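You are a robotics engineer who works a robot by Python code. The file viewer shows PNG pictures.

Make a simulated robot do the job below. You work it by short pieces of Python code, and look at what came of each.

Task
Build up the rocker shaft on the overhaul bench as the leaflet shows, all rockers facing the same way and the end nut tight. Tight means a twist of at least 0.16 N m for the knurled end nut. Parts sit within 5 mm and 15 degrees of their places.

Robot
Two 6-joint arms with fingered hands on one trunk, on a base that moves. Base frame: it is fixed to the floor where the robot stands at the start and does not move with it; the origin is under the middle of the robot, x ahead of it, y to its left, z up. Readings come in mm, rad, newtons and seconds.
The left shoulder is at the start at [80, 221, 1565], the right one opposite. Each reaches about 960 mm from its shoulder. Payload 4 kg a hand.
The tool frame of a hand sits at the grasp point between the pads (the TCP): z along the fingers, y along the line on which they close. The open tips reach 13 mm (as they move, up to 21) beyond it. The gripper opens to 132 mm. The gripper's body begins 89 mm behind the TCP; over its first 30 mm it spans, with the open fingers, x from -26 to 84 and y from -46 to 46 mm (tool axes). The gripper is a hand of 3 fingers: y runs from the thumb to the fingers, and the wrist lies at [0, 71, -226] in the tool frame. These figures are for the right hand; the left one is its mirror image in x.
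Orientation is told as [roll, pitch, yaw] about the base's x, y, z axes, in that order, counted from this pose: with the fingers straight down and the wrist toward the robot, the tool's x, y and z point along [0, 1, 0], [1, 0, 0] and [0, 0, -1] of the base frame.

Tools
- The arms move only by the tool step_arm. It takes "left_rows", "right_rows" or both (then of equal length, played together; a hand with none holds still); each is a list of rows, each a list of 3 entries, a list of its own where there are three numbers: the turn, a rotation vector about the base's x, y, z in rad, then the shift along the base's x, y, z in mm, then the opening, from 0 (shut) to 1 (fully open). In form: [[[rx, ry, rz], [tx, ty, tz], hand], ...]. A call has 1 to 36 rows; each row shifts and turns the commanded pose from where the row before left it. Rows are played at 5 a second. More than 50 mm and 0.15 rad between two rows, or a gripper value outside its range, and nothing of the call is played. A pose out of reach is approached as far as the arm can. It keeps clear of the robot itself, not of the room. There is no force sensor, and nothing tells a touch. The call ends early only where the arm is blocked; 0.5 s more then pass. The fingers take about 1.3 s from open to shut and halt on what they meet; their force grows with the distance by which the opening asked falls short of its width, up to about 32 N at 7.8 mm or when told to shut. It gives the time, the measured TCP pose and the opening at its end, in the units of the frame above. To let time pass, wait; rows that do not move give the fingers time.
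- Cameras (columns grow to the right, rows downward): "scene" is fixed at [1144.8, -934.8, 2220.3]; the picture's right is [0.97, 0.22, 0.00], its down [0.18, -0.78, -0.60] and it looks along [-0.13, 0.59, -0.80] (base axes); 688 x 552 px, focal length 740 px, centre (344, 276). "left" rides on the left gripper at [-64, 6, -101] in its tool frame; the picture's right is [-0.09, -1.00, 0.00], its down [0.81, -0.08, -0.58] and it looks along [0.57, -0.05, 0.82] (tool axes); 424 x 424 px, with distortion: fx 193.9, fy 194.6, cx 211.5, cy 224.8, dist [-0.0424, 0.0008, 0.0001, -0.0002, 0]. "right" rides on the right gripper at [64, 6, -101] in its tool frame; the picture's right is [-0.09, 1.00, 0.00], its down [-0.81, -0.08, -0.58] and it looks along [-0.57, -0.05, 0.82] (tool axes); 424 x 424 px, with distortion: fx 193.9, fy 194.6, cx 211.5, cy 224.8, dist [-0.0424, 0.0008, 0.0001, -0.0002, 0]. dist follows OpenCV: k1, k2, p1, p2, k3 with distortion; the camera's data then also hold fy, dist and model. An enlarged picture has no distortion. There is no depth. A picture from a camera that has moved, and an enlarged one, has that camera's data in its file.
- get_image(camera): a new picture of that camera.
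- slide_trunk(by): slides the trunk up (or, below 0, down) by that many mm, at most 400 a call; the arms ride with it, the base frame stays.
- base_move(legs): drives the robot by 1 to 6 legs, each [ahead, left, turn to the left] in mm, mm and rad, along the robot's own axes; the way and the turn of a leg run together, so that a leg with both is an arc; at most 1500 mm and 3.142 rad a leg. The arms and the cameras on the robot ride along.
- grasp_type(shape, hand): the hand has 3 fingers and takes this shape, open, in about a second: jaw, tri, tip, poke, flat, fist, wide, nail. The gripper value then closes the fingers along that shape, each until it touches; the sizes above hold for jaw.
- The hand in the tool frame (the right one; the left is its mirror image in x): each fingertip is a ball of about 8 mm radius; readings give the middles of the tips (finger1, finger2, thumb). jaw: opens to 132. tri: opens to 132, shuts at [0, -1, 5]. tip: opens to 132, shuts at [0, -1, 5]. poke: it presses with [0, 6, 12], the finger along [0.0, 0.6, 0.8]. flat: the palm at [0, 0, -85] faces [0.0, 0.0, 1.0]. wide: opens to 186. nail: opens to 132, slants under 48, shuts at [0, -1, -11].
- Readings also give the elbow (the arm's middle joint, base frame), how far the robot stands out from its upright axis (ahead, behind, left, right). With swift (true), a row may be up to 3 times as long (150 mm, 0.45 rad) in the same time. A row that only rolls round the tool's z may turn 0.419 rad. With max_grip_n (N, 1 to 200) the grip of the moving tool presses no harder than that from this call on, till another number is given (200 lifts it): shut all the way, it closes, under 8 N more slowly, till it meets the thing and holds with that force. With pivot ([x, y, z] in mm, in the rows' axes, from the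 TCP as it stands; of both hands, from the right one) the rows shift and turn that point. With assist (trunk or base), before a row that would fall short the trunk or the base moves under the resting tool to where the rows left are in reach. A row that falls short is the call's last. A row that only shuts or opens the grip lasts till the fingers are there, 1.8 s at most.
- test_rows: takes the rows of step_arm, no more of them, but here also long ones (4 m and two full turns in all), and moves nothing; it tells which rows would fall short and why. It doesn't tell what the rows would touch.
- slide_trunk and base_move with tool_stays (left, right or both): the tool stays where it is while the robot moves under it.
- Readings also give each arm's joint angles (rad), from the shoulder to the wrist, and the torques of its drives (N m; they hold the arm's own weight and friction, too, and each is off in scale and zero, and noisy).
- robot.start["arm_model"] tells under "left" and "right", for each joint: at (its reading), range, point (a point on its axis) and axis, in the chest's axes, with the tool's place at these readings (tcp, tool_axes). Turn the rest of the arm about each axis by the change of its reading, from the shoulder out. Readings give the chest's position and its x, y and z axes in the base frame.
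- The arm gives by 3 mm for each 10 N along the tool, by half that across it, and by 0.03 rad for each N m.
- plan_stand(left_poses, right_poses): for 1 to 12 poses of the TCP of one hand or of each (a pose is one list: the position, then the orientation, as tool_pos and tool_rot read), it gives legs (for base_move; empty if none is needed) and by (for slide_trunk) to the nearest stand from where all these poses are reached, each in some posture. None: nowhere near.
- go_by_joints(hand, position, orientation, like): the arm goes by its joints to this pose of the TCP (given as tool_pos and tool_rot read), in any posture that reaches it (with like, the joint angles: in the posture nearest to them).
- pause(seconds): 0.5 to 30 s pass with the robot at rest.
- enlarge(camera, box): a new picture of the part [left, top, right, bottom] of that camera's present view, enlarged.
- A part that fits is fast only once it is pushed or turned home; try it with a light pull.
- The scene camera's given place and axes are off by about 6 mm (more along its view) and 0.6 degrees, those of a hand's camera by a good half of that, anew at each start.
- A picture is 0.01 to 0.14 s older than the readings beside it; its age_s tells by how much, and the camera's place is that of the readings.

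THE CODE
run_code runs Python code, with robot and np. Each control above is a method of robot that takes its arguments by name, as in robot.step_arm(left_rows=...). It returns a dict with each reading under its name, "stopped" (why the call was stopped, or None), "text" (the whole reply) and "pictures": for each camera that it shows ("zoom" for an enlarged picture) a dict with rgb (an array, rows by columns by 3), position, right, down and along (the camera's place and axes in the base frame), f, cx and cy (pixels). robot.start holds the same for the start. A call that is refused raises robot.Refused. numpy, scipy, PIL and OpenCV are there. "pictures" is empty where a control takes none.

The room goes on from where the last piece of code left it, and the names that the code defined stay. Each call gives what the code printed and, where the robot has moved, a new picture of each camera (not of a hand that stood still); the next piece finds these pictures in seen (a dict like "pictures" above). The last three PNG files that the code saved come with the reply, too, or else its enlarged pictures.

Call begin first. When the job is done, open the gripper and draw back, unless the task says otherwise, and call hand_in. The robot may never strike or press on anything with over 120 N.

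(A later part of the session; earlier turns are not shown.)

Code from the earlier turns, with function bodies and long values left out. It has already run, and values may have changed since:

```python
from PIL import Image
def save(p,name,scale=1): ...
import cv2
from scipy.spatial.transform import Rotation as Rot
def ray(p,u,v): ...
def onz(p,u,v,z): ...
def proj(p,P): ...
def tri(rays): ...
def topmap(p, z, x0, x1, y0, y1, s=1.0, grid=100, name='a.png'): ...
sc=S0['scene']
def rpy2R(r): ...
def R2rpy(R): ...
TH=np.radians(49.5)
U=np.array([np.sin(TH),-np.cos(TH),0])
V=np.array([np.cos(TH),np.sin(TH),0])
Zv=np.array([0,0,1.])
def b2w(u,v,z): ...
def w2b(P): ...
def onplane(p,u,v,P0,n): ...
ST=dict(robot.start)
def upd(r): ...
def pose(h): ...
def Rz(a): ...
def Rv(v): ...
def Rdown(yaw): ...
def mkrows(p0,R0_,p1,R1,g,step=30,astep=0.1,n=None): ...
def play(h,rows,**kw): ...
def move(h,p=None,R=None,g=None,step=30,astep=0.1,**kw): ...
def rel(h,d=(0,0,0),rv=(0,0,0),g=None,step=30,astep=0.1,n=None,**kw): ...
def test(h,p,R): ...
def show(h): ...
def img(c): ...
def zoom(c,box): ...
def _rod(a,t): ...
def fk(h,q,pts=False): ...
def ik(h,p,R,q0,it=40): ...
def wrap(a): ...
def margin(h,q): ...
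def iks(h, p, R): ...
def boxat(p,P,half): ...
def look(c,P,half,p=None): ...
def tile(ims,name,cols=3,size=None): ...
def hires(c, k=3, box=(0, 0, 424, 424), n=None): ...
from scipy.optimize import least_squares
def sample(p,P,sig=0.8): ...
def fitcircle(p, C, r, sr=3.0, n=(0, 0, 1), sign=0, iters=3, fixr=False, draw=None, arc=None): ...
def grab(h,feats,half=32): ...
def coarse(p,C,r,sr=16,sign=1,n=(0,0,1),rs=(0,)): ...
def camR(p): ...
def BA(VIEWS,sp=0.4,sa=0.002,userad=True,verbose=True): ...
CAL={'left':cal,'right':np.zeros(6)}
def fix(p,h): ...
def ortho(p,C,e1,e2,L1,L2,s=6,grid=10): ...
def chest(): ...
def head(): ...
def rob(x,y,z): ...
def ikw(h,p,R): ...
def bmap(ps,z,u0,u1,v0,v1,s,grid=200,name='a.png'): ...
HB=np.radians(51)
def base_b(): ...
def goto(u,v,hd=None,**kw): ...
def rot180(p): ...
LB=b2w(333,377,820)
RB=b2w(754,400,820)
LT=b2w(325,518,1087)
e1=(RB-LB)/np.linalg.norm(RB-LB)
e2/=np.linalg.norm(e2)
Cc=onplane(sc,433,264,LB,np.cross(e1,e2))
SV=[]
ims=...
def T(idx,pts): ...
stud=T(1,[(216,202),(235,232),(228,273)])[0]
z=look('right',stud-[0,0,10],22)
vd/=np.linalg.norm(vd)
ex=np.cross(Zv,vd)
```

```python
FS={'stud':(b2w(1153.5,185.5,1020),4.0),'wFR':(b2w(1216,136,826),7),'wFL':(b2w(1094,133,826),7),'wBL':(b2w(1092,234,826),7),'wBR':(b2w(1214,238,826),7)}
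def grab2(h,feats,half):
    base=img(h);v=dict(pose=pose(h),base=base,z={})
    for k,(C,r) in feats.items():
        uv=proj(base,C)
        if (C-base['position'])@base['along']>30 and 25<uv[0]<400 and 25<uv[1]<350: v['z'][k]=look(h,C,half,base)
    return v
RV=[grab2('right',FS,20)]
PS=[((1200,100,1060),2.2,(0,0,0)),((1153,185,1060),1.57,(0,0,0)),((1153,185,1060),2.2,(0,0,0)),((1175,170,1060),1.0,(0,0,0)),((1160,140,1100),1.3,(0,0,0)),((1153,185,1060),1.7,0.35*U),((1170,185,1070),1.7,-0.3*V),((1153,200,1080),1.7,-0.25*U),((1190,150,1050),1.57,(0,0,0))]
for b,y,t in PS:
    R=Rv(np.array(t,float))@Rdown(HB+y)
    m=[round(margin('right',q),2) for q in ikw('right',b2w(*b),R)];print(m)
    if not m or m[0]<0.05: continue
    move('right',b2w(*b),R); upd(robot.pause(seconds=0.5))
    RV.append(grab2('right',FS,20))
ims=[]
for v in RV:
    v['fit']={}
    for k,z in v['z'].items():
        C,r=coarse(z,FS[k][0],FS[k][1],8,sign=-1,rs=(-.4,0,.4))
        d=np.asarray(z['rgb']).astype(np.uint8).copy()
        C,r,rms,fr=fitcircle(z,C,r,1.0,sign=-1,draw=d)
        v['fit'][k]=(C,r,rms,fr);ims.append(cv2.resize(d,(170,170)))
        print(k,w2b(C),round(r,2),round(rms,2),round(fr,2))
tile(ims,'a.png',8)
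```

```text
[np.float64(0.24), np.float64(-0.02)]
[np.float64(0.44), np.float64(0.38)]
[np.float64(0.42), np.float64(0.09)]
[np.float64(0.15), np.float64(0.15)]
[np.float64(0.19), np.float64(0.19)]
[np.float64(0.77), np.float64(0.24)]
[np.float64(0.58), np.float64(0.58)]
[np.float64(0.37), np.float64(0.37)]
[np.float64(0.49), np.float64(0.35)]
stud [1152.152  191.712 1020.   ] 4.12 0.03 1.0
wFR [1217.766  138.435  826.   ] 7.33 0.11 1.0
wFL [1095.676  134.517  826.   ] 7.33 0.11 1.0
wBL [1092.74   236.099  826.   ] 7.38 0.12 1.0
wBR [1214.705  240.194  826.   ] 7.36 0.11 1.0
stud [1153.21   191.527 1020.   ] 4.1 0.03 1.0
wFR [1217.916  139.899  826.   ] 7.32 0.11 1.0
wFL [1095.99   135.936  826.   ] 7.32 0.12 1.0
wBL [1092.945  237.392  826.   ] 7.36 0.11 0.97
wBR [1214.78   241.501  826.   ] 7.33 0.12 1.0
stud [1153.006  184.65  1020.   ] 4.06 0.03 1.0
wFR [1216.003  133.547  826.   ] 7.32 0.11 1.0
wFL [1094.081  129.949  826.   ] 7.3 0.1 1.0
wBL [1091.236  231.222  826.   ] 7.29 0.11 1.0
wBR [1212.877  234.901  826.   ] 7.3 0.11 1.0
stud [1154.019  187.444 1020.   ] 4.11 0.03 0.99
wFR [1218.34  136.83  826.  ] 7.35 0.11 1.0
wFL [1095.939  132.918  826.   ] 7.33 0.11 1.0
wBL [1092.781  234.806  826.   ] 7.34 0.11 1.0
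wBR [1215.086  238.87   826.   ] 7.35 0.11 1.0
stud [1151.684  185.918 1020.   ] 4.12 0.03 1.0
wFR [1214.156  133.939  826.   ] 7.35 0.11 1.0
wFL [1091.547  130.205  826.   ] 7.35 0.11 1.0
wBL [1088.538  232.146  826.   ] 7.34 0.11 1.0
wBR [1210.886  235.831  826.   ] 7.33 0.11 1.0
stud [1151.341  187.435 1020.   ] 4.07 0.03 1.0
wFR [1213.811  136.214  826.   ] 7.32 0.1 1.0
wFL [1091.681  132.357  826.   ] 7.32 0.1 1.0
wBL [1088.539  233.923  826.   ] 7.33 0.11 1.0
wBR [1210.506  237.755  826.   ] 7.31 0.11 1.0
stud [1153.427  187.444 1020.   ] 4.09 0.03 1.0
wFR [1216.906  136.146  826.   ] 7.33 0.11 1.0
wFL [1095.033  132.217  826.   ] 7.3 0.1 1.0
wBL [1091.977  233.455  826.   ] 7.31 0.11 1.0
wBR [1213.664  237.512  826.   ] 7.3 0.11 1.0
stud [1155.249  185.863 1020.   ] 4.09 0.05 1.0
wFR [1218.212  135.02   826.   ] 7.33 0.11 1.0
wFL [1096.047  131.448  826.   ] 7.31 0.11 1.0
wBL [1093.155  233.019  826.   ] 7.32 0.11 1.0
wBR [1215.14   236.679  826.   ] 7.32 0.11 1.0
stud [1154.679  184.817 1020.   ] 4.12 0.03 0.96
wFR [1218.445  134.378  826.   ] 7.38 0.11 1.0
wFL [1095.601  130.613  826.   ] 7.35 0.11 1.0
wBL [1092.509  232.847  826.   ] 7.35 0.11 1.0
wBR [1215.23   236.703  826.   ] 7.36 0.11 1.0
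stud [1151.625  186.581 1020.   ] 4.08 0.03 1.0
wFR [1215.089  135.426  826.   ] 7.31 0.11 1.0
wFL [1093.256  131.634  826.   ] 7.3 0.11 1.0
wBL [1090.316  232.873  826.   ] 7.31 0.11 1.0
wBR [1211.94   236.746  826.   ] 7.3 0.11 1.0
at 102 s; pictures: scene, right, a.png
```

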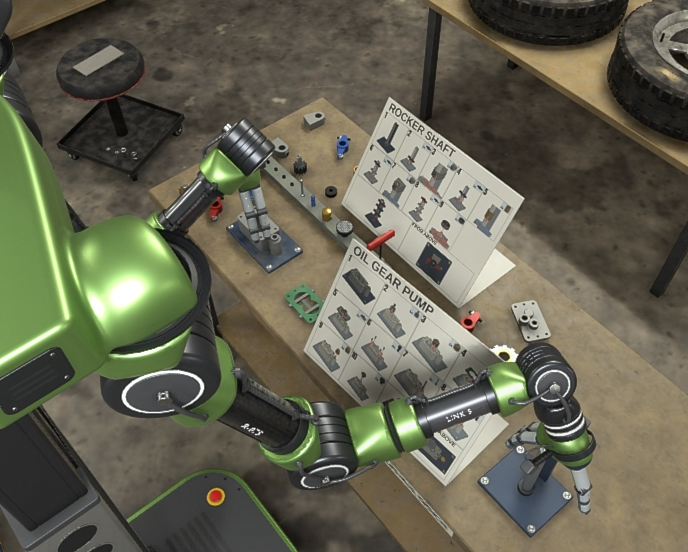

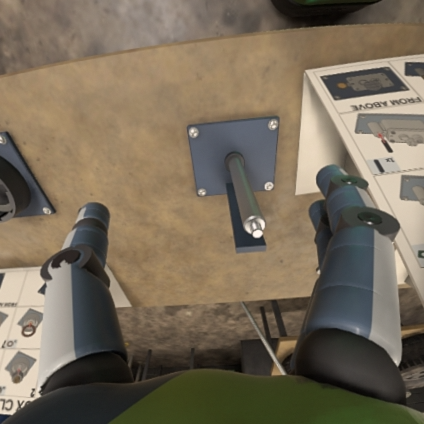

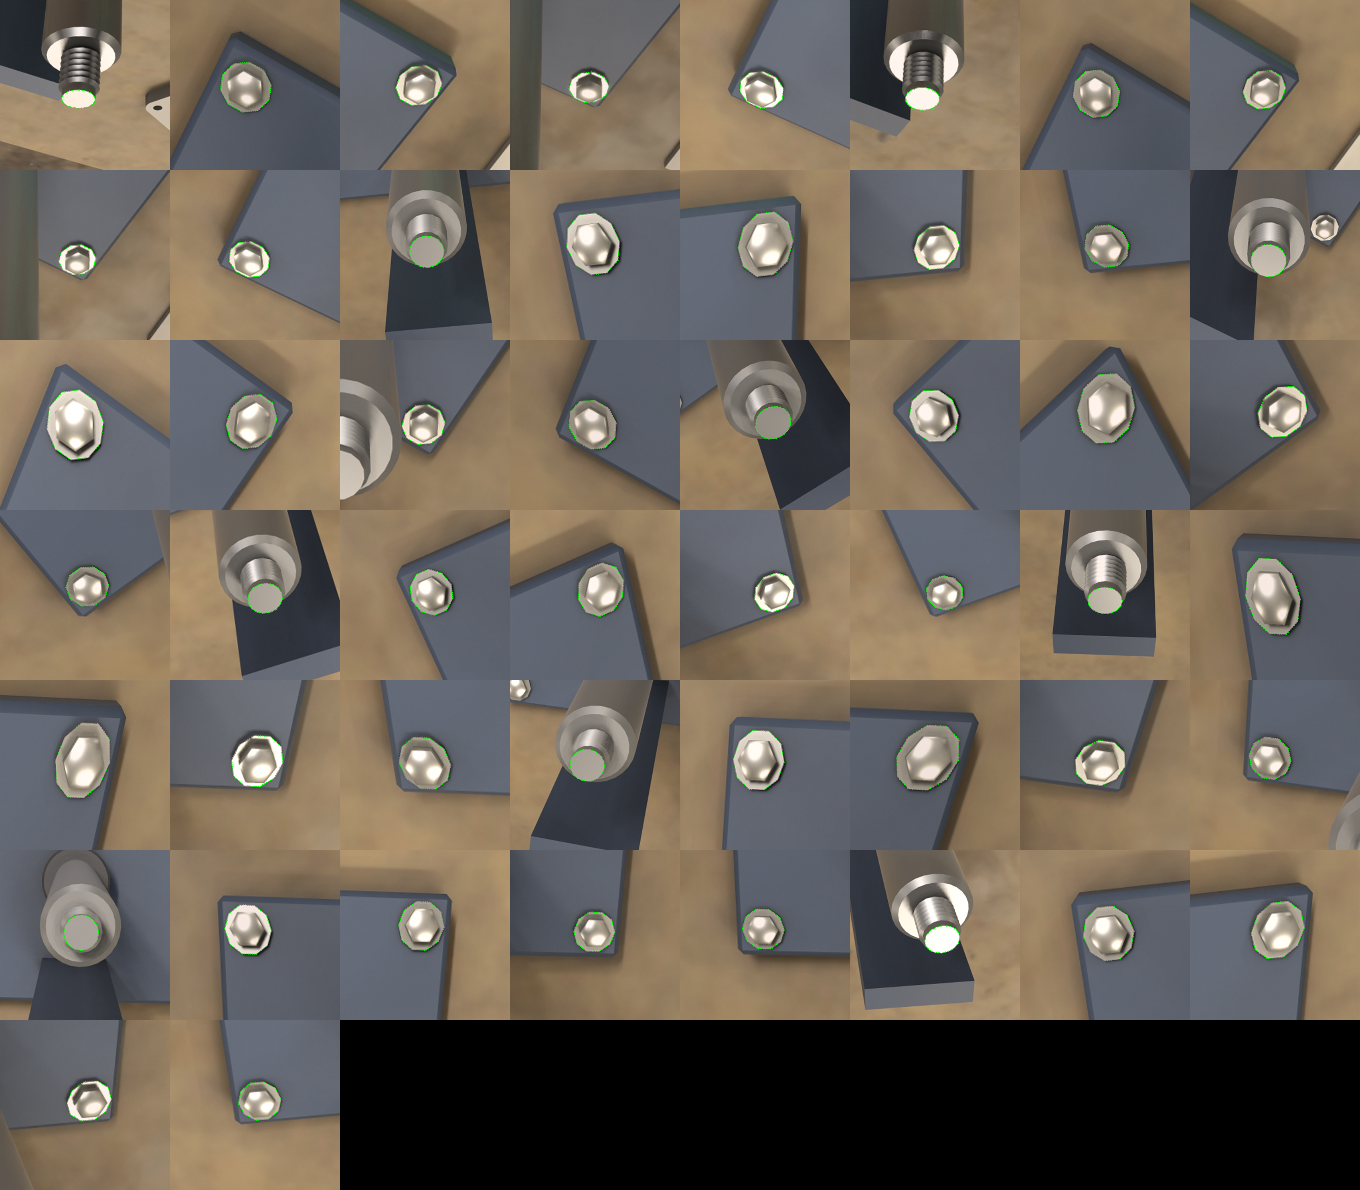

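```python
for v in RV:
    for k in v['fit']:
        C,r,rms,fr=v['fit'][k];v['fit'][k]=(C,r,min(rms,0.06),fr)
calR,PS_=BA(RV,sp=0.6,sa=0.002)
CAL['right']=calR
W=np.array([PS_[k] for k in('wFR','wFL','wBL','wBR')])
print(np.linalg.norm(W[0]-W[1]),np.linalg.norm(W[1]-W[2]),w2b(W.mean(0)),np.degrees(np.arctan2(*(w2b(W[0])+w2b(W[3])-w2b(W[1])-w2b(W[2]))[[1,0]])))
for v in RV:
    p,R=v['pose'];b=fix(v['base'],'right');print(R.T@(b['position']-p),Rot.from_matrix(R.T@camR(b)).as_rotvec())
```

```text
cam [1.059 4.006 1.708] [-3.797  3.04   2.747] sd [0.657 0.827 1.117] [1.776 2.299 2.673] chi 0.2162931080654922
stud [1151.972  188.469 1026.195] [0.569 0.571 1.175] r 3.95
wBL [1090.145  236.634  832.84 ] [0.77  0.968 1.939] r 7.22
wBR [1210.201  240.135  833.033] [0.717 0.705 1.914] r 7.2
wFL [1093.241  136.532  833.277] [0.848 0.749 1.82 ] r 7.19
wFR [1213.188  140.148  833.413] [0.634 0.631 1.84 ] r 7.19
[[ 0.199  0.472  0.245 -0.008  0.2    0.447]
 [-0.919 -0.714 -0.097 -0.853  0.159 -0.134]
 [ 0.738  0.39   1.008  1.482 -0.95   1.152]
 [ 0.447 -0.22  -0.534 -0.019 -0.337 -1.016]
 [-0.206  0.808 -0.73   0.711 -0.675  0.366]
 [ 0.071 -1.18  -0.504 -1.9   -0.441 -0.583]
 [ 0.382 -0.093 -0.021  0.927  0.842 -1.502]
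 [-0.398  0.523  0.629 -0.315  0.373  0.486]
 [-0.807  0.271 -0.832  0.212  0.969  0.596]
 [ 0.492 -0.258  0.836 -0.384  0.221  0.105]]
120.00137438220821 100.1516660503304 [1151.694  188.362  833.141] 1.6985274371323211
[  60.157    6.753 -101.669] [-0.468 -0.509  1.607]
[  60.412    5.843 -101.971] [-0.468 -0.509  1.606]
[  61.227    6.547 -101.294] [-0.468 -0.508  1.609]
[  61.162    7.326 -102.08 ] [-0.47  -0.511  1.604]
[  60.95     5.683 -103.581] [-0.466 -0.507  1.608]
[  59.612    7.052 -102.401] [-0.469 -0.507  1.609]
[  61.623    7.88  -101.862] [-0.469 -0.512  1.605]
[  59.778    6.632 -101.017] [-0.471 -0.508  1.606]
[  61.515    5.88  -102.887] [-0.47  -0.509  1.608]
[  60.21     7.908 -100.435] [-0.469 -0.508  1.606]
at 102 s; pictures: none, as the robot has not moved
```

```python
SM={'wFR':(np.array([60,-50,0.]),7.2),'wFL':(np.array([-60,-50,0.]),7.2),'wBL':(np.array([-60,50,0.]),7.2),'wBR':(np.array([60,50,0.]),7.2),'stud':(np.array([0,0,193.05]),3.95)}
STAND=dict(o=W.mean(0).copy(),R=Rz(TH-np.pi/2+np.radians(1.7)))
def tostand(p,S):
    p=dict(p);p['position']=S['R'].T@(p['position']-S['o'])
    for k in('right','down','along'):p[k]=S['R'].T@p[k]
    return p
def moved(p,x):
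    p=dict(p);Rc=Rv(x[3:])@camR(p);p['position']=p['position']+x[:3];p['right'],p['down'],p['along']=Rc.T;return p
def pnp(b,obs,sp=3,sa=0.003):
    # b: camera in the stand frame; obs: name -> point seen (stand frame of this camera guess)
    Rc=camR(b);D={k:Rc.T@(C-b['position']) for k,C in obs.items()}
    def res(x):
        R=Rv(x[3:])@Rc;o=[]
        for k,c in D.items():
            q=R.T@(SM[k][0]-b['position']-x[:3]);n=np.linalg.norm(q);o+=list((q/n-c/np.linalg.norm(c))*n/0.08)
        return np.r_[o,x[:3]/sp,x[3:]/sa]
    s=least_squares(res,np.zeros(6),x_scale=[1,1,1,.003,.003,.003]);return s.x,np.sqrt(np.mean(s.fun[:-6]**2))*0.08
def relcam(z,raw,b):
    # zoom z with the pose of the corrected camera b
    z=dict(z)
    for k in('position','right','down','along'):z[k]=b[k]
    return z
ims=[]
for i,v in enumerate(RV):
    raw=v['base'];b=tostand(fix(raw,'right'),STAND)
    obs={k:b['position']+camR(b)@(camR(raw).T@(f[0]-raw['position'])) for k,f in v['fit'].items()}
    x,e=pnp(b,obs);b=moved(b,x);v['b']=b
    z=relcam(v['z']['stud'],raw,b)
    C,r,rms,fr=fitcircle(z,np.array([0,0,182.]),8.5,0.8,sign=0)
    print(x[:3],x[3:]*1000,round(e,3),'shoulder',C,round(r,2),round(rms,2),round(fr,2),b['position'])
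    if i in(0,1,9):
        vd=b['position']*[1,1,0];vd/=np.linalg.norm(vd)
        ims.append(ortho(z,np.array([0,0,180.]),np.cross(Zv,vd),Zv,14,18,16,2))
tile(ims,'a.png',3)
```

```text
[-0.485  0.199  0.291] [ 0.747 -0.88  -0.071] 0.013 shoulder [ -0.095   0.193 182.   ] 8.52 0.12 0.82 [  74.617 -152.929  288.746]
[-0.701 -1.85   0.006] [ 1.171 -1.317 -0.975] 0.01 shoulder [ -0.067   0.139 182.   ] 8.52 0.1 0.81 [  74.335 -141.815  328.362]
[-0.006  0.435  0.854] [ 2.318 -0.949  0.803] 0.009 shoulder [  0.013   0.069 182.   ] 8.47 0.07 0.88 [ -5.411 -65.229 328.329]
[-0.099 -0.03  -0.731] [ 0.608 -1.55  -1.613] 0.007 shoulder [ -0.011   0.043 182.   ] 8.46 0.04 0.85 [ 30.731 -57.237 328.548]
[-1.176  0.429 -1.157] [ 1.189 -1.487 -0.23 ] 0.005 shoulder [  0.005   0.023 182.   ] 8.47 0.05 0.86 [-15.454 -66.831 329.588]
[ 0.085 -0.946 -0.718] [-0.436 -2.683 -1.356] 0.006 shoulder [  0.01    0.031 182.   ] 8.46 0.02 0.79 [ -15.62  -105.467  368.956]
[-0.124  0.037 -0.133] [ 0.728  0.248 -2.517] 0.012 shoulder [ -0.003   0.052 182.   ] 8.47 0.03 0.79 [ -0.429 -96.376 301.207]
[-1.175  0.066  0.598] [-0.007 -1.433 -0.065] 0.009 shoulder [  0.006   0.017 182.   ] 8.46 0.05 0.89 [-12.923 -64.541 334.647]
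[-1.262 -0.368 -1.289] [ 0.042 -0.624  0.38 ] 0.005 shoulder [  0.008  -0.007 182.   ] 8.47 0.02 0.89 [  2.755 -21.334 359.821]
[ 0.135 -0.11   0.941] [ 0.282 -1.139 -0.399] 0.011 shoulder [  0.009   0.029 182.   ] 8.45 0.05 0.78 [  28.717 -101.828  319.303]
at 102 s; pictures: a.png
```

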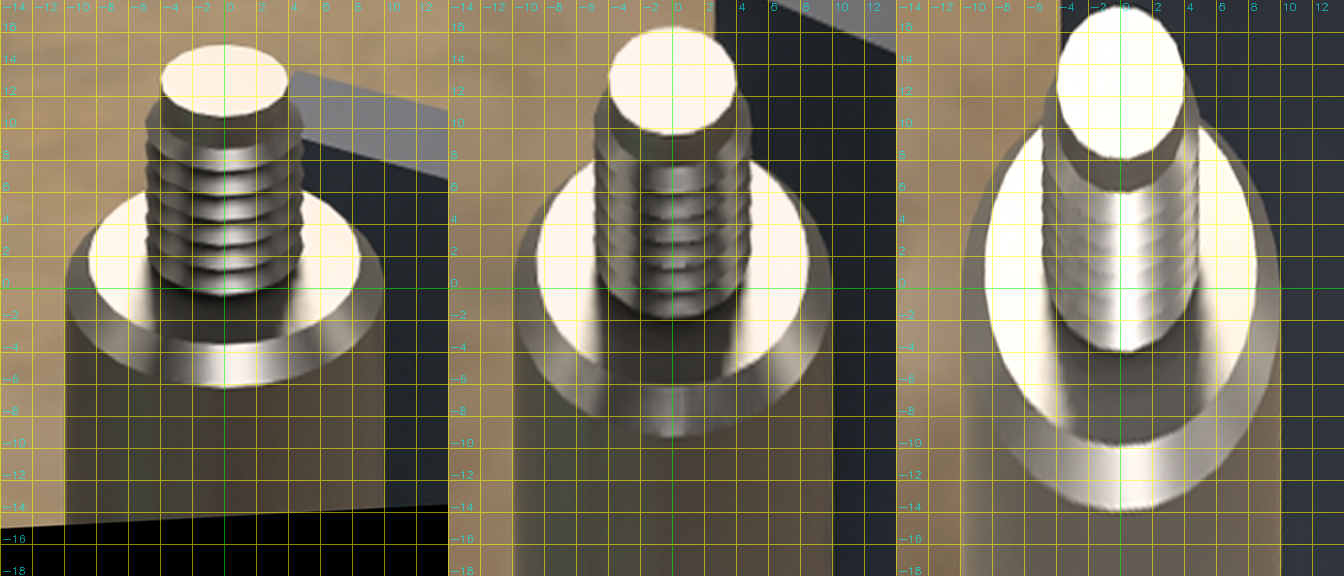

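```python
def standfix(h='right',keys=None,verbose=True,update=True,ims=None):
    raw=img(h);b=tostand(fix(raw,h),STAND);obs={}
    for k,(C,r) in SM.items():
        if keys and k not in keys: continue
        uv=proj(b,C)
        if not((C-b['position'])@b['along']>30 and 12<uv[0]<412 and 12<uv[1]<365): continue
        z=relcam(zoom(h,boxat(b,C,20)),raw,b)
        C1,r1=coarse(z,C,r,9,sign=-1);d=np.asarray(z['rgb']).astype(np.uint8).copy()
        C1,r1,rms,fr=fitcircle(z,C1,r1,1.0,sign=-1,draw=d)
        if ims is not None: ims.append(d)
        if fr>0.85 and abs(r1/r-1)<0.06: obs[k]=C1
    if len(obs)<2: print('too few',obs);return raw,None
    x,e=pnp(b,obs,sp=6);b2=moved(b,x)
    if verbose: print('pnp',list(obs),x[:3],x[3:]*1000,'res',round(e,3))
    if update: STAND['o']=STAND['o']-STAND['R']@(x[:3]+np.cross(x[3:],np.array([0,0,180.])-b['position']))
    return raw,b2
def zs(h,raw,b,P,half): return relcam(zoom(h,boxat(b,np.array(P,float),half)),raw,b)
raw,b=standfix()
X_,Y_=np.eye(3)[0],np.eye(3)[1]
z=zs('right',raw,b,[0,40,165],35);i1=ortho(z,np.array([0,38,160.]),X_,Zv,25,25,9,5)
z=zs('right',raw,b,[0,0,5],35);i2=ortho(z,np.array([0,0,10.]),X_,Y_,25,25,9,5)
z=zs('right',raw,b,[0,40,0],35);i3=ortho(z,np.array([0,40,-1.5]),X_,Y_,25,25,9,5)
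tile([i1,i2,i3],'a.png',3)
pr=fix(raw,'right')
def mark(p,pts,name,scale=2):
    im=cv2.resize(np.asarray(p['rgb']).astype(np.uint8),None,fx=scale,fy=scale,interpolation=cv2.INTER_CUBIC)
    for q in pts:
        uv=(proj(p,q)+0.5)*scale-0.5;cv2.circle(im,(int(uv[0]),int(uv[1])),3,(0,255,0),1)
    Image.fromarray(im).save(name)
print([w2b(onz(pr,u,v,823)) for u,v in[(304,70),(296,194)]])
```

```text
pnp ['wFR', 'wFL', 'wBL', 'wBR', 'stud'] [ 0.177 -0.185  0.914] [ 0.506 -0.941 -0.404] res 0.01
[array([1054.033,   71.223,  823.   ]), array([1033.779,  260.055,  823.   ])]
at 102 s; pictures: a.png
```

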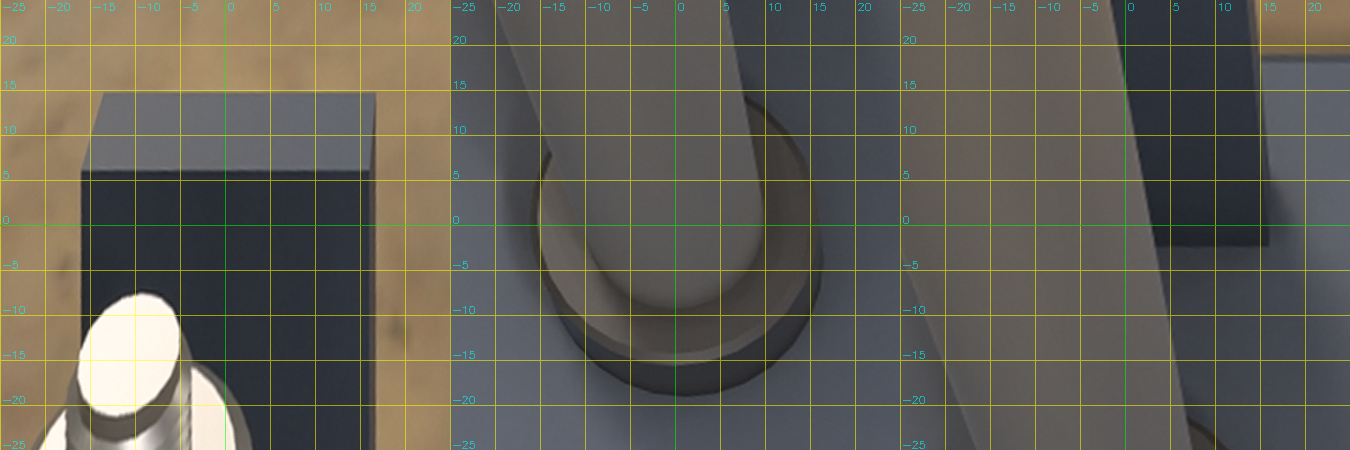

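```python
def travel(h='right',yaw=1.9):
    s=1 if h=='right' else -1
    p,R=pose(h)
    move(h,rob(490,-s*260,1140),Rdown(head()+s*yaw))
move('right',pose('right')[0]+[0,0,70]);travel()
STB=dict(o=STAND['o'].copy(),base=base_b())
goto(0,-385,HB)
move('right',b2w(165,110,980),Rdown(HB+1.6));show('right')
pr=fix(img('right'),'right')
z=fix(look('right',b2w(165,105,840),130),'right')
Image.fromarray(ortho(z,b2w(160,100,843),U,V,130,130,3.5,20)).save('a.png')
```

```text
move err [3.703 0.905 2.1  ] 0.006711181192607785 time: 105.6
left_tool_pos: [736.1, -13.9, 1130.7]
left_tool_rot: [0.001, 0.0, -0.997]
left_opening: 131.8
left_shape: jaw
left_fingertips: [[-11.8, 73.8, 5.9], [12.0, 74.4, 5.5], [-0.2, -74.4, 3.8]]
left_joint angles: [-0.171, 0.031, 0.0, 2.152, -0.747, -1.937, -2.087]
left_joint torques: [2.53, 13.
base (array([   9.883, -385.428]), np.float64(51.909976238852586))
right w [550.1 230.  981.3] b [164.702 109.107 981.3  ] rpy [0.0, 0.0, 2.495] open 132.0 q [-0.281, 0.098, 0.0, 1.618, -0.702, -1.848, -1.461] chest [113.5, -41.5, 1565.2]
at 112 s; pictures: scene, right, left, a.png
```

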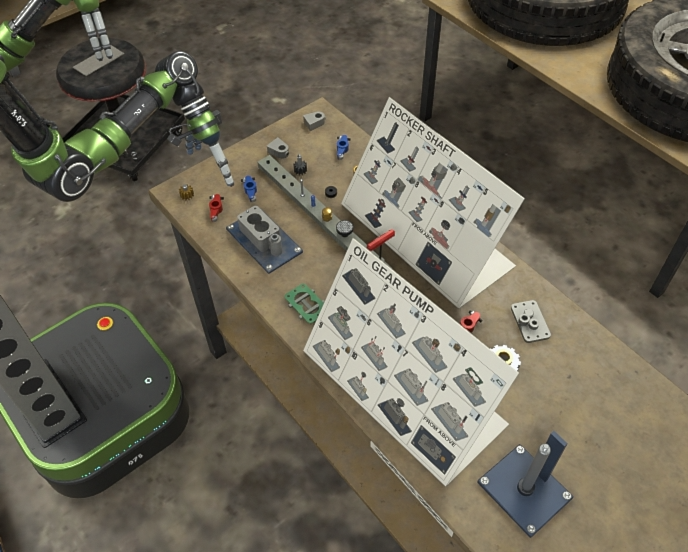

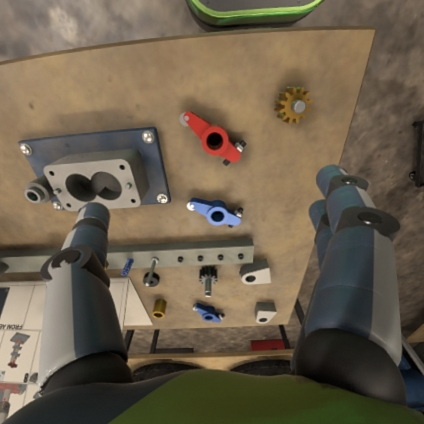

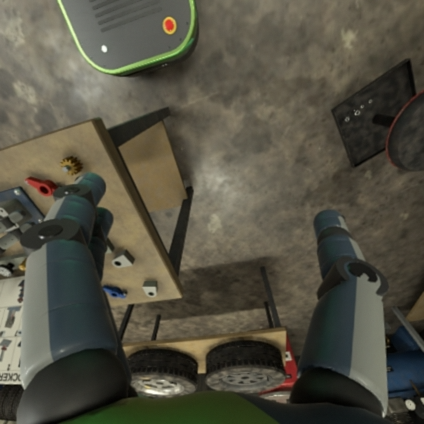

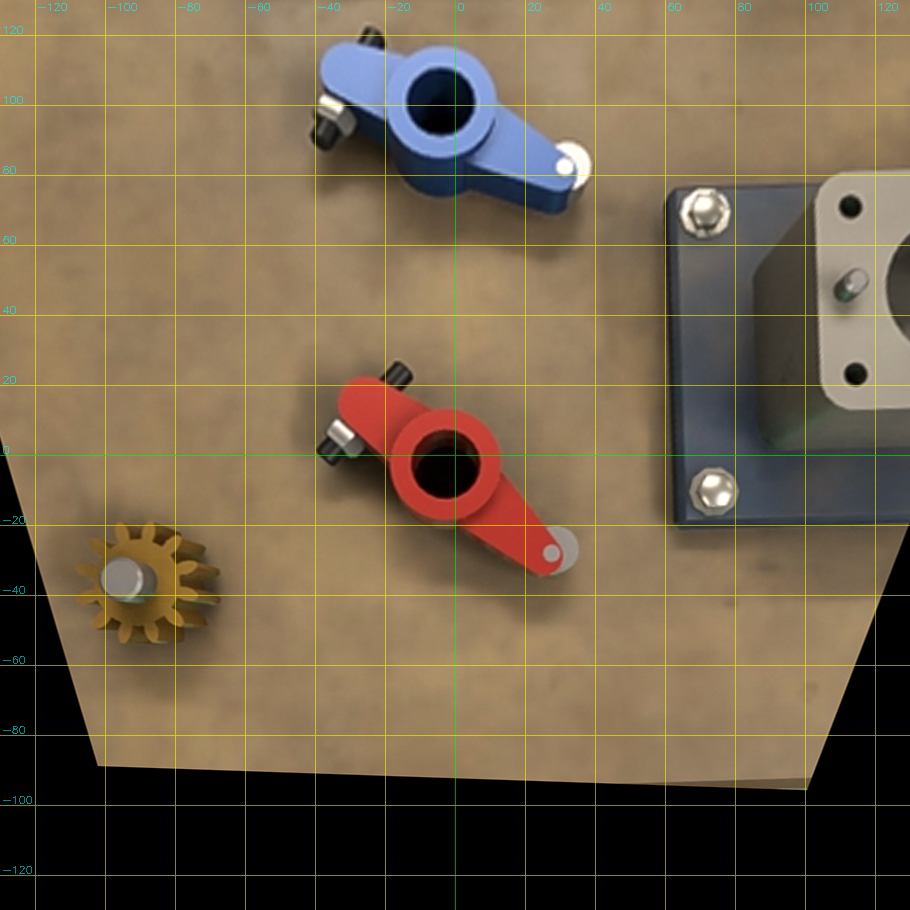

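```python
FE2={'red1':(b2w(157.5,97.5,843),10),'blue1':(b2w(156,201,843),10),'pedA':(b2w(96,344,845),10)}
RV2=[]
def fitview(v,feats):
    v['fit']={}
    for k,z in v['z'].items():
        C,r=coarse(z,feats[k][0],10,10,rs=(-.3,0,.3))
        v['fit'][k]=fitcircle(z,C,r,1.2,sign=1)
for b,y,t in [((157,110,930),1.6,(0,0,0)),((157,110,930),2.4,(0,0,0)),((157,150,920),1.9,(0,0,0)),((150,110,920),1.7,0.35*U),((157,100,900),1.6,(0,0,0)),((157,98,900),1.2,(0,0,0))]:
    R=Rv(np.array(t,float))@Rdown(HB+y)
    m=[round(margin('right',q),2) for q in ikw('right',b2w(*b),R)];print(m)
    if not m or m[0]<0.03: continue
    move('right',b2w(*b),R); upd(robot.pause(seconds=0.5))
    v=grab2('right',FE2,26);fitview(v,FE2);RV2.append(v)
calR,PP=BA(RV+RV2,sp=0.6,sa=0.002)
```

```text
[np.float64(0.27), np.float64(0.27)]
[np.float64(0.76), np.float64(0.34)]
[np.float64(0.51), np.float64(0.42)]
[np.float64(0.54), np.float64(0.54)]
[np.float64(0.33), np.float64(0.33)]
[np.float64(0.13), np.float64(0.13)]
cam [1.256 3.528 1.961] [-3.95   3.77   2.035] sd [0.549 0.736 1.002] [1.748 2.164 2.538] chi 0.23110174998996397
blue1 [156.582 202.504 841.805] [0.951 1.002 1.681] r 10.01
pedA [ 96.748 342.307 844.221] [1.698 2.963 2.144] r 9.95
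red1 [158.155  98.331 841.592] [0.562 0.517 1.629] r 10.05
stud [1151.696  188.286 1025.638] [0.473 0.524 1.079] r 3.95
wBL [1089.746  236.447  832.153] [0.665 0.914 1.844] r 7.22
wBR [1209.886  240.078  832.303] [0.682 0.665 1.811] r 7.2
wFL [1092.942  136.277  832.576] [0.705 0.695 1.726] r 7.2
wFR [1212.975  140.017  832.668] [0.555 0.58  1.742] r 7.2
[[ 0.25   0.539  0.216  0.027  0.087  0.405]
 [-0.869 -0.642 -0.096 -0.809  0.04  -0.168]
 [ 0.743  0.361  1.007  1.427 -0.914  1.141]
 [ 0.424 -0.062 -0.519  0.052 -0.43  -1.021]
 [-0.246  0.617 -0.744  0.613 -0.496  0.358]
 [ 0.078 -1.329 -0.492 -2.022 -0.331 -0.615]
 [ 0.278 -0.199 -0.002  0.989  1.162 -1.533]
 [-0.483  0.652  0.674 -0.121  0.258  0.483]
 [-0.721  0.377 -0.87   0.087  0.771  0.666]
 [ 0.545 -0.313  0.825 -0.469  0.236  0.076]
 [-0.75   0.616 -0.049  0.164  0.84   0.737]
 [-0.469 -0.487 -0.446 -0.022  0.508 -0.034]
 [ 0.927 -0.166 -0.571 -0.764 -0.525 -0.154]
 [ 0.265  0.247  0.38   0.346 -0.384  0.496]
 [ 0.44  -0.718  0.728  0.273 -0.848 -1.358]
 [-0.413  0.509 -0.042  0.284  0.294  0.758]]
at 125 s; pictures: scene, right, 327_zoom.png, 328_zoom.png, 329_zoom.png
```

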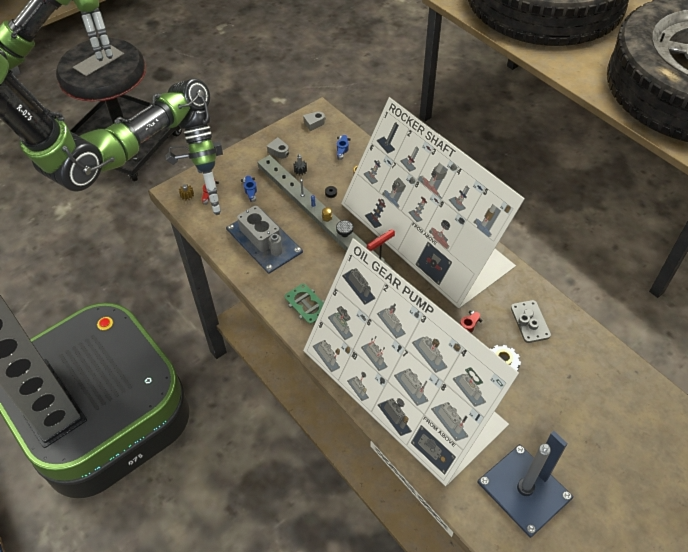

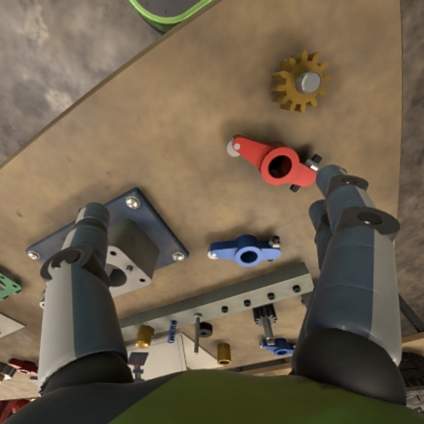

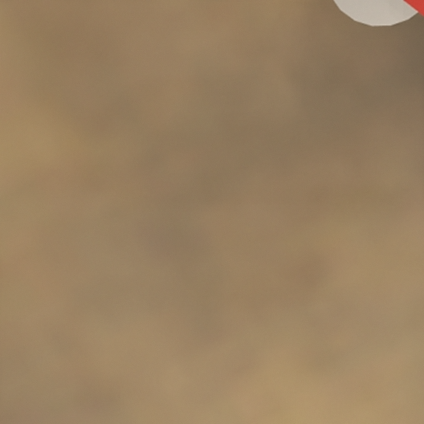

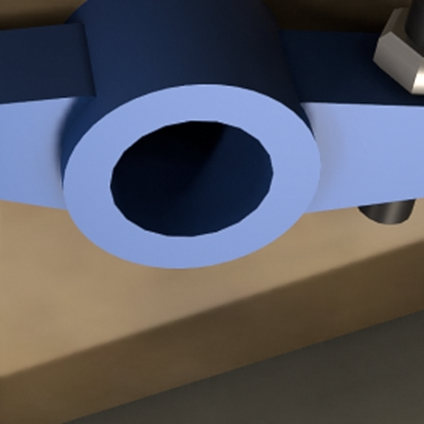

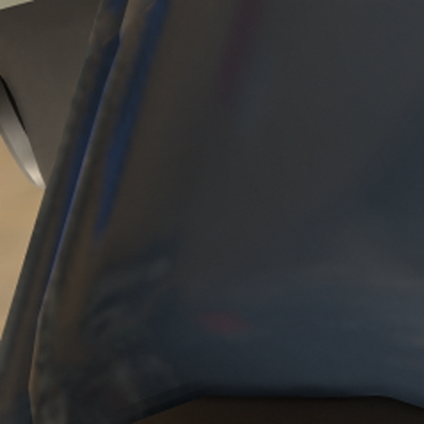

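```python
CAL['right']=calR
tile([v['base'] for v in RV2],'a.png',3)
for v in RV2: print(w2b(v['pose'][0]),R2rpy(v['pose'][1]),{k:(w2b(f[0]).round(1).tolist(),round(f[2],2)) for k,f in v['fit'].items()})
show('right');print(ST['right_fingertips'])
save(zoom('scene',[165,160,275,240]),'b.png',1.3)
```

```text
[156.913 108.372 929.3  ] [ 0.002 -0.002  2.485] {'red1': ([161.0, 93.0, 843.0], 0.04), 'blue1': ([159.6, 195.9, 843.0], 0.05), 'pedA': ([100.7, 333.6, 845.0], 0.06)}
[157.263 110.118 929.8  ] [-0.002 -0.001 -2.99 ] {'red1': ([163.4, 96.8, 843.0], 0.04), 'blue1': ([161.7, 200.3, 843.0], 0.04), 'pedA': ([102.4, 339.1, 845.0], 0.06)}
[156.665 152.084 920.1  ] [0.    0.002 2.788] {'red1': ([160.5, 93.7, 843.0], 0.04), 'blue1': ([159.0, 197.2, 843.0], 0.04), 'pedA': ([99.8, 335.6, 845.0], 0.06)}
[150.114 109.404 920.2  ] [-0.343  0.051  2.581] {'red1': ([160.2, 91.8, 843.0], 0.04), 'blue1': ([159.0, 193.1, 843.0], 0.05), 'pedA': ([96.9, 353.3, 845.0], 0.18)}
[157.464 100.952 901.2  ] [-0.006 -0.001  2.496] {'red1': ([160.3, 103.1, 843.0], 0.16), 'blue1': ([157.4, 194.8, 843.0], 0.05), 'pedA': ([98.8, 331.0, 845.0], 0.07)}
[156.068  96.736 898.7  ] [0.    0.004 2.088] {'red1': ([154.2, 102.0, 843.0], 0.17), 'blue1': ([156.8, 195.0, 843.0], 0.05), 'pedA': ([102.8, 337.7, 845.0], 0.17)}
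right w [535.5 226.2 898.7] b [156.068  96.736 898.7  ] rpy [0.0, 0.004, 2.088] open 132.0 q [-0.281, 0.169, 0.0, 1.29, -0.562, -1.887, -0.962] chest [113.4, -41.5, 1565.9]
[[12.1, 74.0, 5.9], [-12.5, 73.3, 6.1], [-0.5, -75.2, 3.5]]
at 125 s; pictures: a.png, b.png
```

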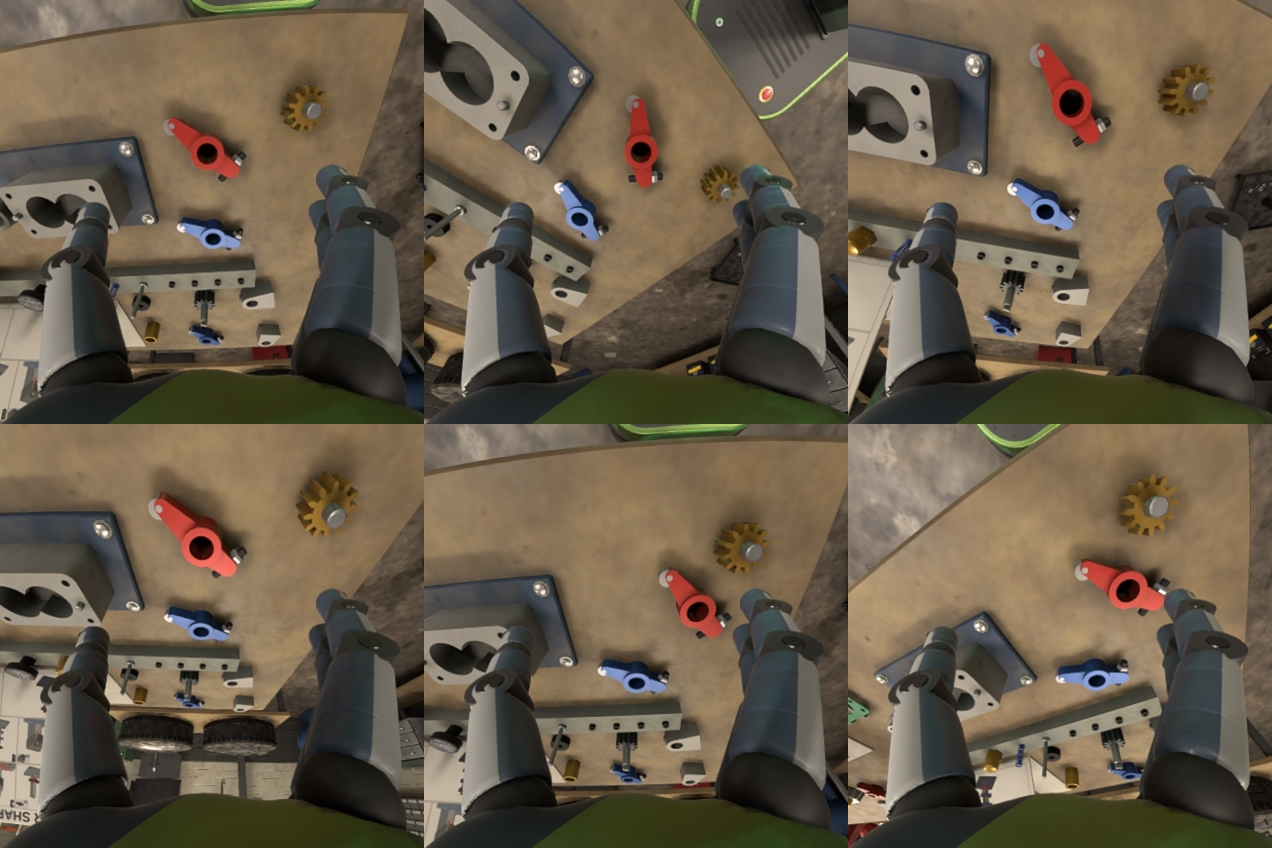

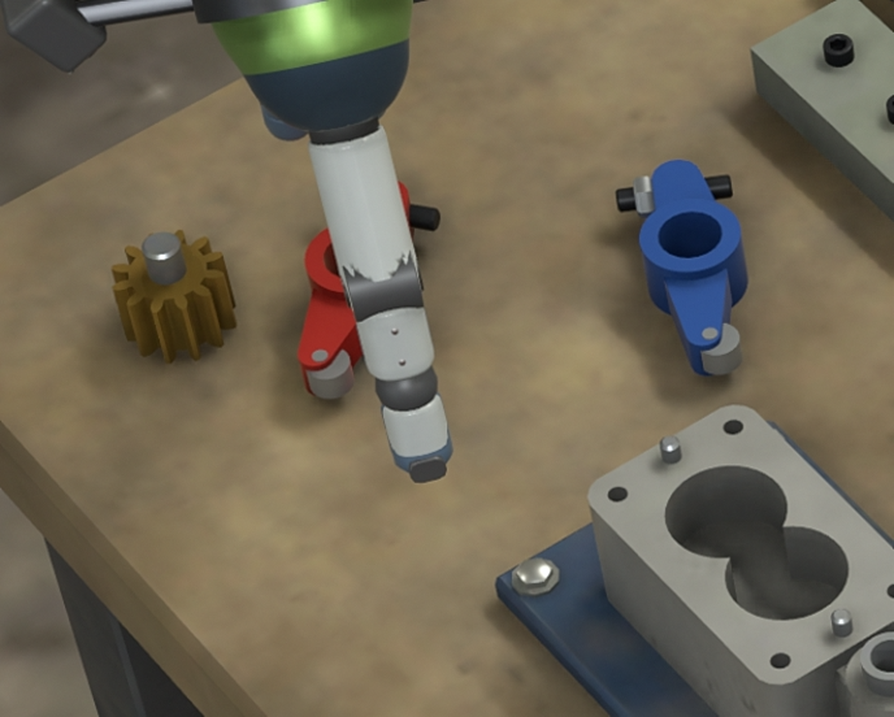

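```python
ZT=820.0   # bench top
def findbore(h,C,sr=14,half=30):
    raw=img(h);b=fix(raw,h)
    z=relcam(zoom(h,boxat(b,C,half+sr*0.5)),raw,b)
    C1,r=coarse(z,C,10,sr,rs=(-.4,0,.4));C1,r,rms,fr=fitcircle(z,C1,r,1.2,sign=1)
    return raw,b,C1,r,rms,fr
def findrocker(h,C,sr=14,name='a.png'):
    raw,b,C1,r,rms,fr=findbore(h,C,sr)
    z=relcam(zoom(h,boxat(b,C1,56)),raw,b)
    # roller pin: grey disc 40 mm from the bore
    a=np.radians(np.arange(0,360,0.5));best=[]
    ring=np.linspace(0,2*np.pi,12,endpoint=False)
    off=np.stack([np.cos(ring),np.sin(ring),0*ring],-1)
    P=C1+np.stack([40*np.cos(a),40*np.sin(a),0*a-4],-1)
    Iin=sample(z,P[:,None,:]+1.3*off);Iout=sample(z,P[:,None,:]+3.6*off)
    sat=lambda I:(I.max(-1)-I.min(-1))/(I.max(-1)+1)
    sc_=np.sort(sat(Iout),1)[:,4:].mean(1)-sat(Iin).mean(1)
    i=sc_.argmax();Cp,rp,rmsp,frp=fitcircle(z,P[i],2.5,1.2)
    ang=np.arctan2(*(Cp-C1)[[1,0]])
    ex=np.array([np.cos(ang),np.sin(ang),0]);ey=np.cross(Zv,ex)
    if name: Image.fromarray(ortho(z,C1-[0,0,4],ex,ey,56,34,8,10)).save(name)
    print('bore',w2b(C1),round(r,3),round(rms,2),fr,'pin',round(np.linalg.norm((Cp-C1)[:2]),2),round(rp,2),round(frp,2),'heading(bench)',np.degrees(wrap(ang-TH+np.pi/2)))
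    return C1,ang,z
move('right',b2w(125,110,905),Rdown(HB+1.3))
C1,ang,z=findrocker('right',b2w(110,100,842))
```

```text
bore [101.973 111.672 842.   ] 8.965 0.15 0.5694444444444444 pin 39.48 2.94 0.47 heading(bench) -42.07148786959322
at 126 s; pictures: scene, right, a.png
```

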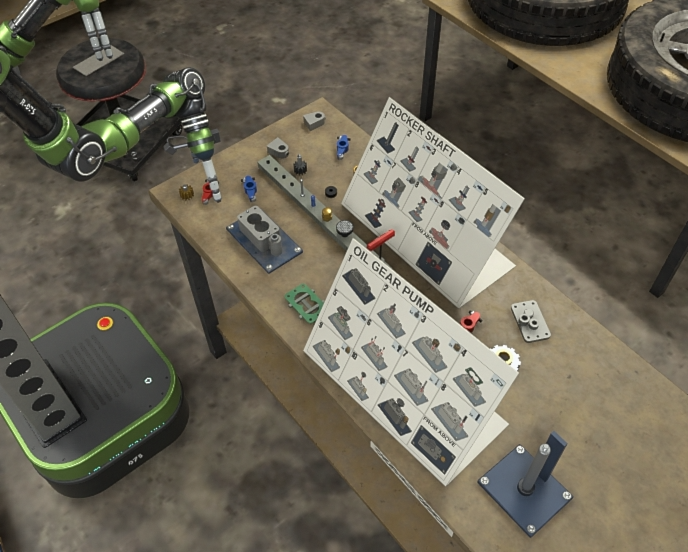

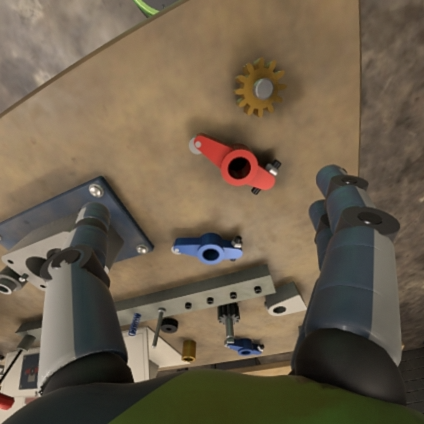

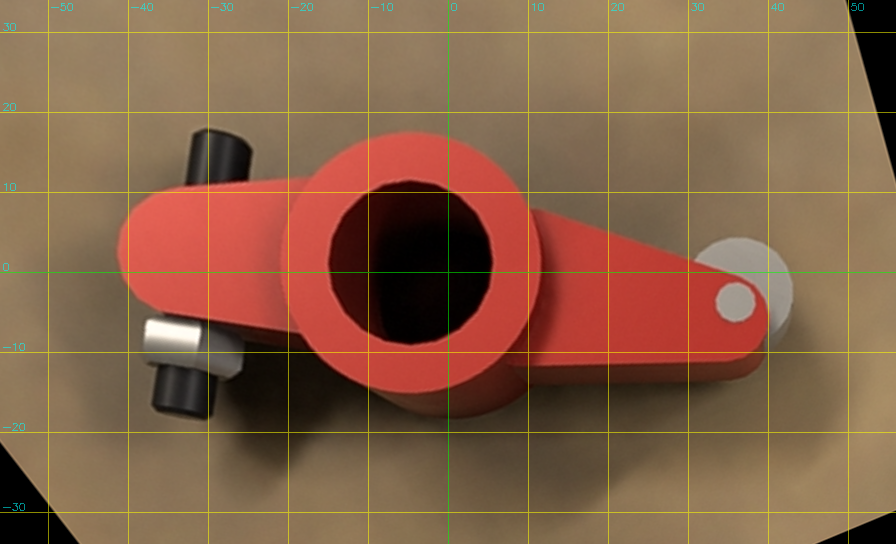

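```python
C1,ang,z=findrocker('right',b2w(99,116,842),8)
ex=np.array([np.cos(ang),np.sin(ang),0]);ey=np.cross(Zv,ex)
raw=img('right');b=fix(raw,'right')
# side view of blue1 (seen obliquely)
_,_,Cb,r,rms,fr=findbore('right',b2w(156.5,202.5,842),6)
Cb,angb,zb=findrocker('right',Cb,5,None)
exb=np.array([np.cos(angb),np.sin(angb),0]);eyb=np.cross(Zv,exb)
ims=[ortho(zb,Cb-[0,0,11]-eyb*d,exb,Zv,52,20,9,5) for d in(16,8,0)]
tile(ims,'b.png',1)
```

```text
bore [ 99.31 114.36 842.  ] 10.013 0.04 1.0 pin 39.87 2.46 1.0 heading(bench) -47.722727406788955
bore [156.503 201.961 842.   ] 9.981 0.04 1.0 pin 39.85 2.39 1.0 heading(bench) -24.203458917634354
at 126 s; pictures: a.png, b.png
```

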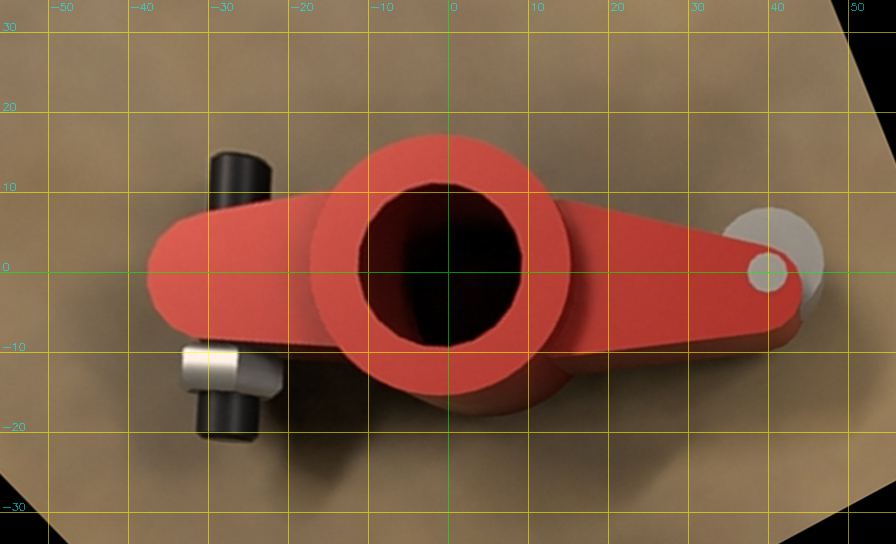

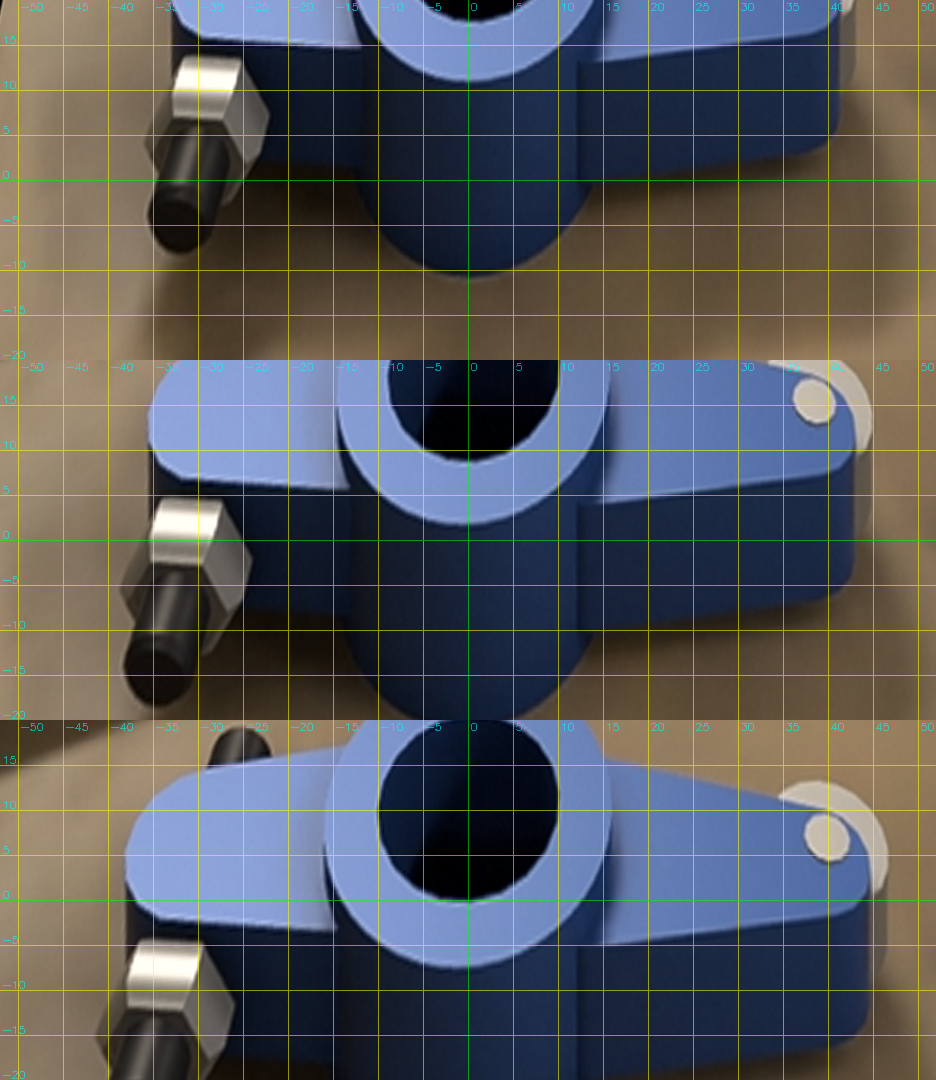

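```python
def ikat(h,p,R,u,v,hd=None,zc=1565):
    if hd is None: hd=HB
    c=b2w(u,v,zc)+Rz(hd)@[2,0,0];C=Rz(hd);L=iks(h,C.T@(p-c),C.T@R)
    return L
def mg(L,h='right'): return round(float(margin(h,L[0])),2) if L else None
G=C1+5.5*ex;G[2]=838;Rg=Rdown(ang+np.pi)
for u,v in[(10,-385),(-130,-390),(-130,-430),(-200,-390)]:
    print(u,v,[mg(ikat('right',G+[0,0,dz],Rg,u,v)) for dz in(0,40,80,120)])
```

```text
10 -385 [0.25, 0.06, -0.08, -0.2]
-130 -390 [0.26, 0.11, -0.01, -0.12]
-130 -430 [0.4, 0.19, 0.05, -0.07]
-200 -390 [0.32, 0.18, 0.06, -0.05]
at 126 s; pictures: none, as the robot has not moved
```

```python
def settle(h,p,R,n=2,tol=1.0):
    for i in range(n):
        p1,R1=pose(h)
        if np.linalg.norm(p1-p)<tol and np.linalg.norm(Rot.from_matrix(R1@R.T).as_rotvec())<0.006: break
        move(h,p,R)
def tips(h):
    p,R=pose(h);return p+np.array(ST[h+'_fingertips'])@R.T
rel('right',g=0.77)
move('right',G+[0,0,60],Rdown(ang+np.pi+0.5))
move('right',G+[0,0,36],Rg,step=15);settle('right',G+[0,0,36],Rg);show('right')
C1,ang,z=findrocker('right',C1,5)
ex=np.array([np.cos(ang),np.sin(ang),0]);ey=np.cross(Zv,ex)
print((tips('right')-C1)@np.array([ex,ey,Zv]).T)
```

```text
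move err [0.743 3.434 1.9  ] 0.0008155852518870925 time: 129.4
left_tool_pos: [212.0, 453.4, 1130.3]
left_tool_rot: [0.002, -0.002, -0.986]
left_opening: 131.8
left_shape: jaw
left_fingertips: [[-11.8, 73.8, 5.9], [12.0, 74.4, 5.5], [-0.2, -74.4, 3.8]]
left_joint angles: [-0.171, 0.03, 0.0, 2.154, -0.747, -1.937, -2.087]
left_joint torques: [2.25, 1
right w [503.3 271.2 873.4] b [102.358 110.042 873.4  ] rpy [0.0, -0.002, 1.601] open 101.4 q [-0.321, 0.349, 0.0, 0.96, -0.26, -1.957, -0.393] chest [113.4, -41.3, 1565.9]
bore [ 99.72  113.584 842.   ] 9.925 0.04 1.0 pin 39.69 2.4 1.0 heading(bench) -47.55491411136118
[[-53.263 -12.329  25.015]
 [-53.775  10.973  25.316]
 [ 64.086  -0.768  27.281]]
at 130 s; pictures: scene, right, a.png
```

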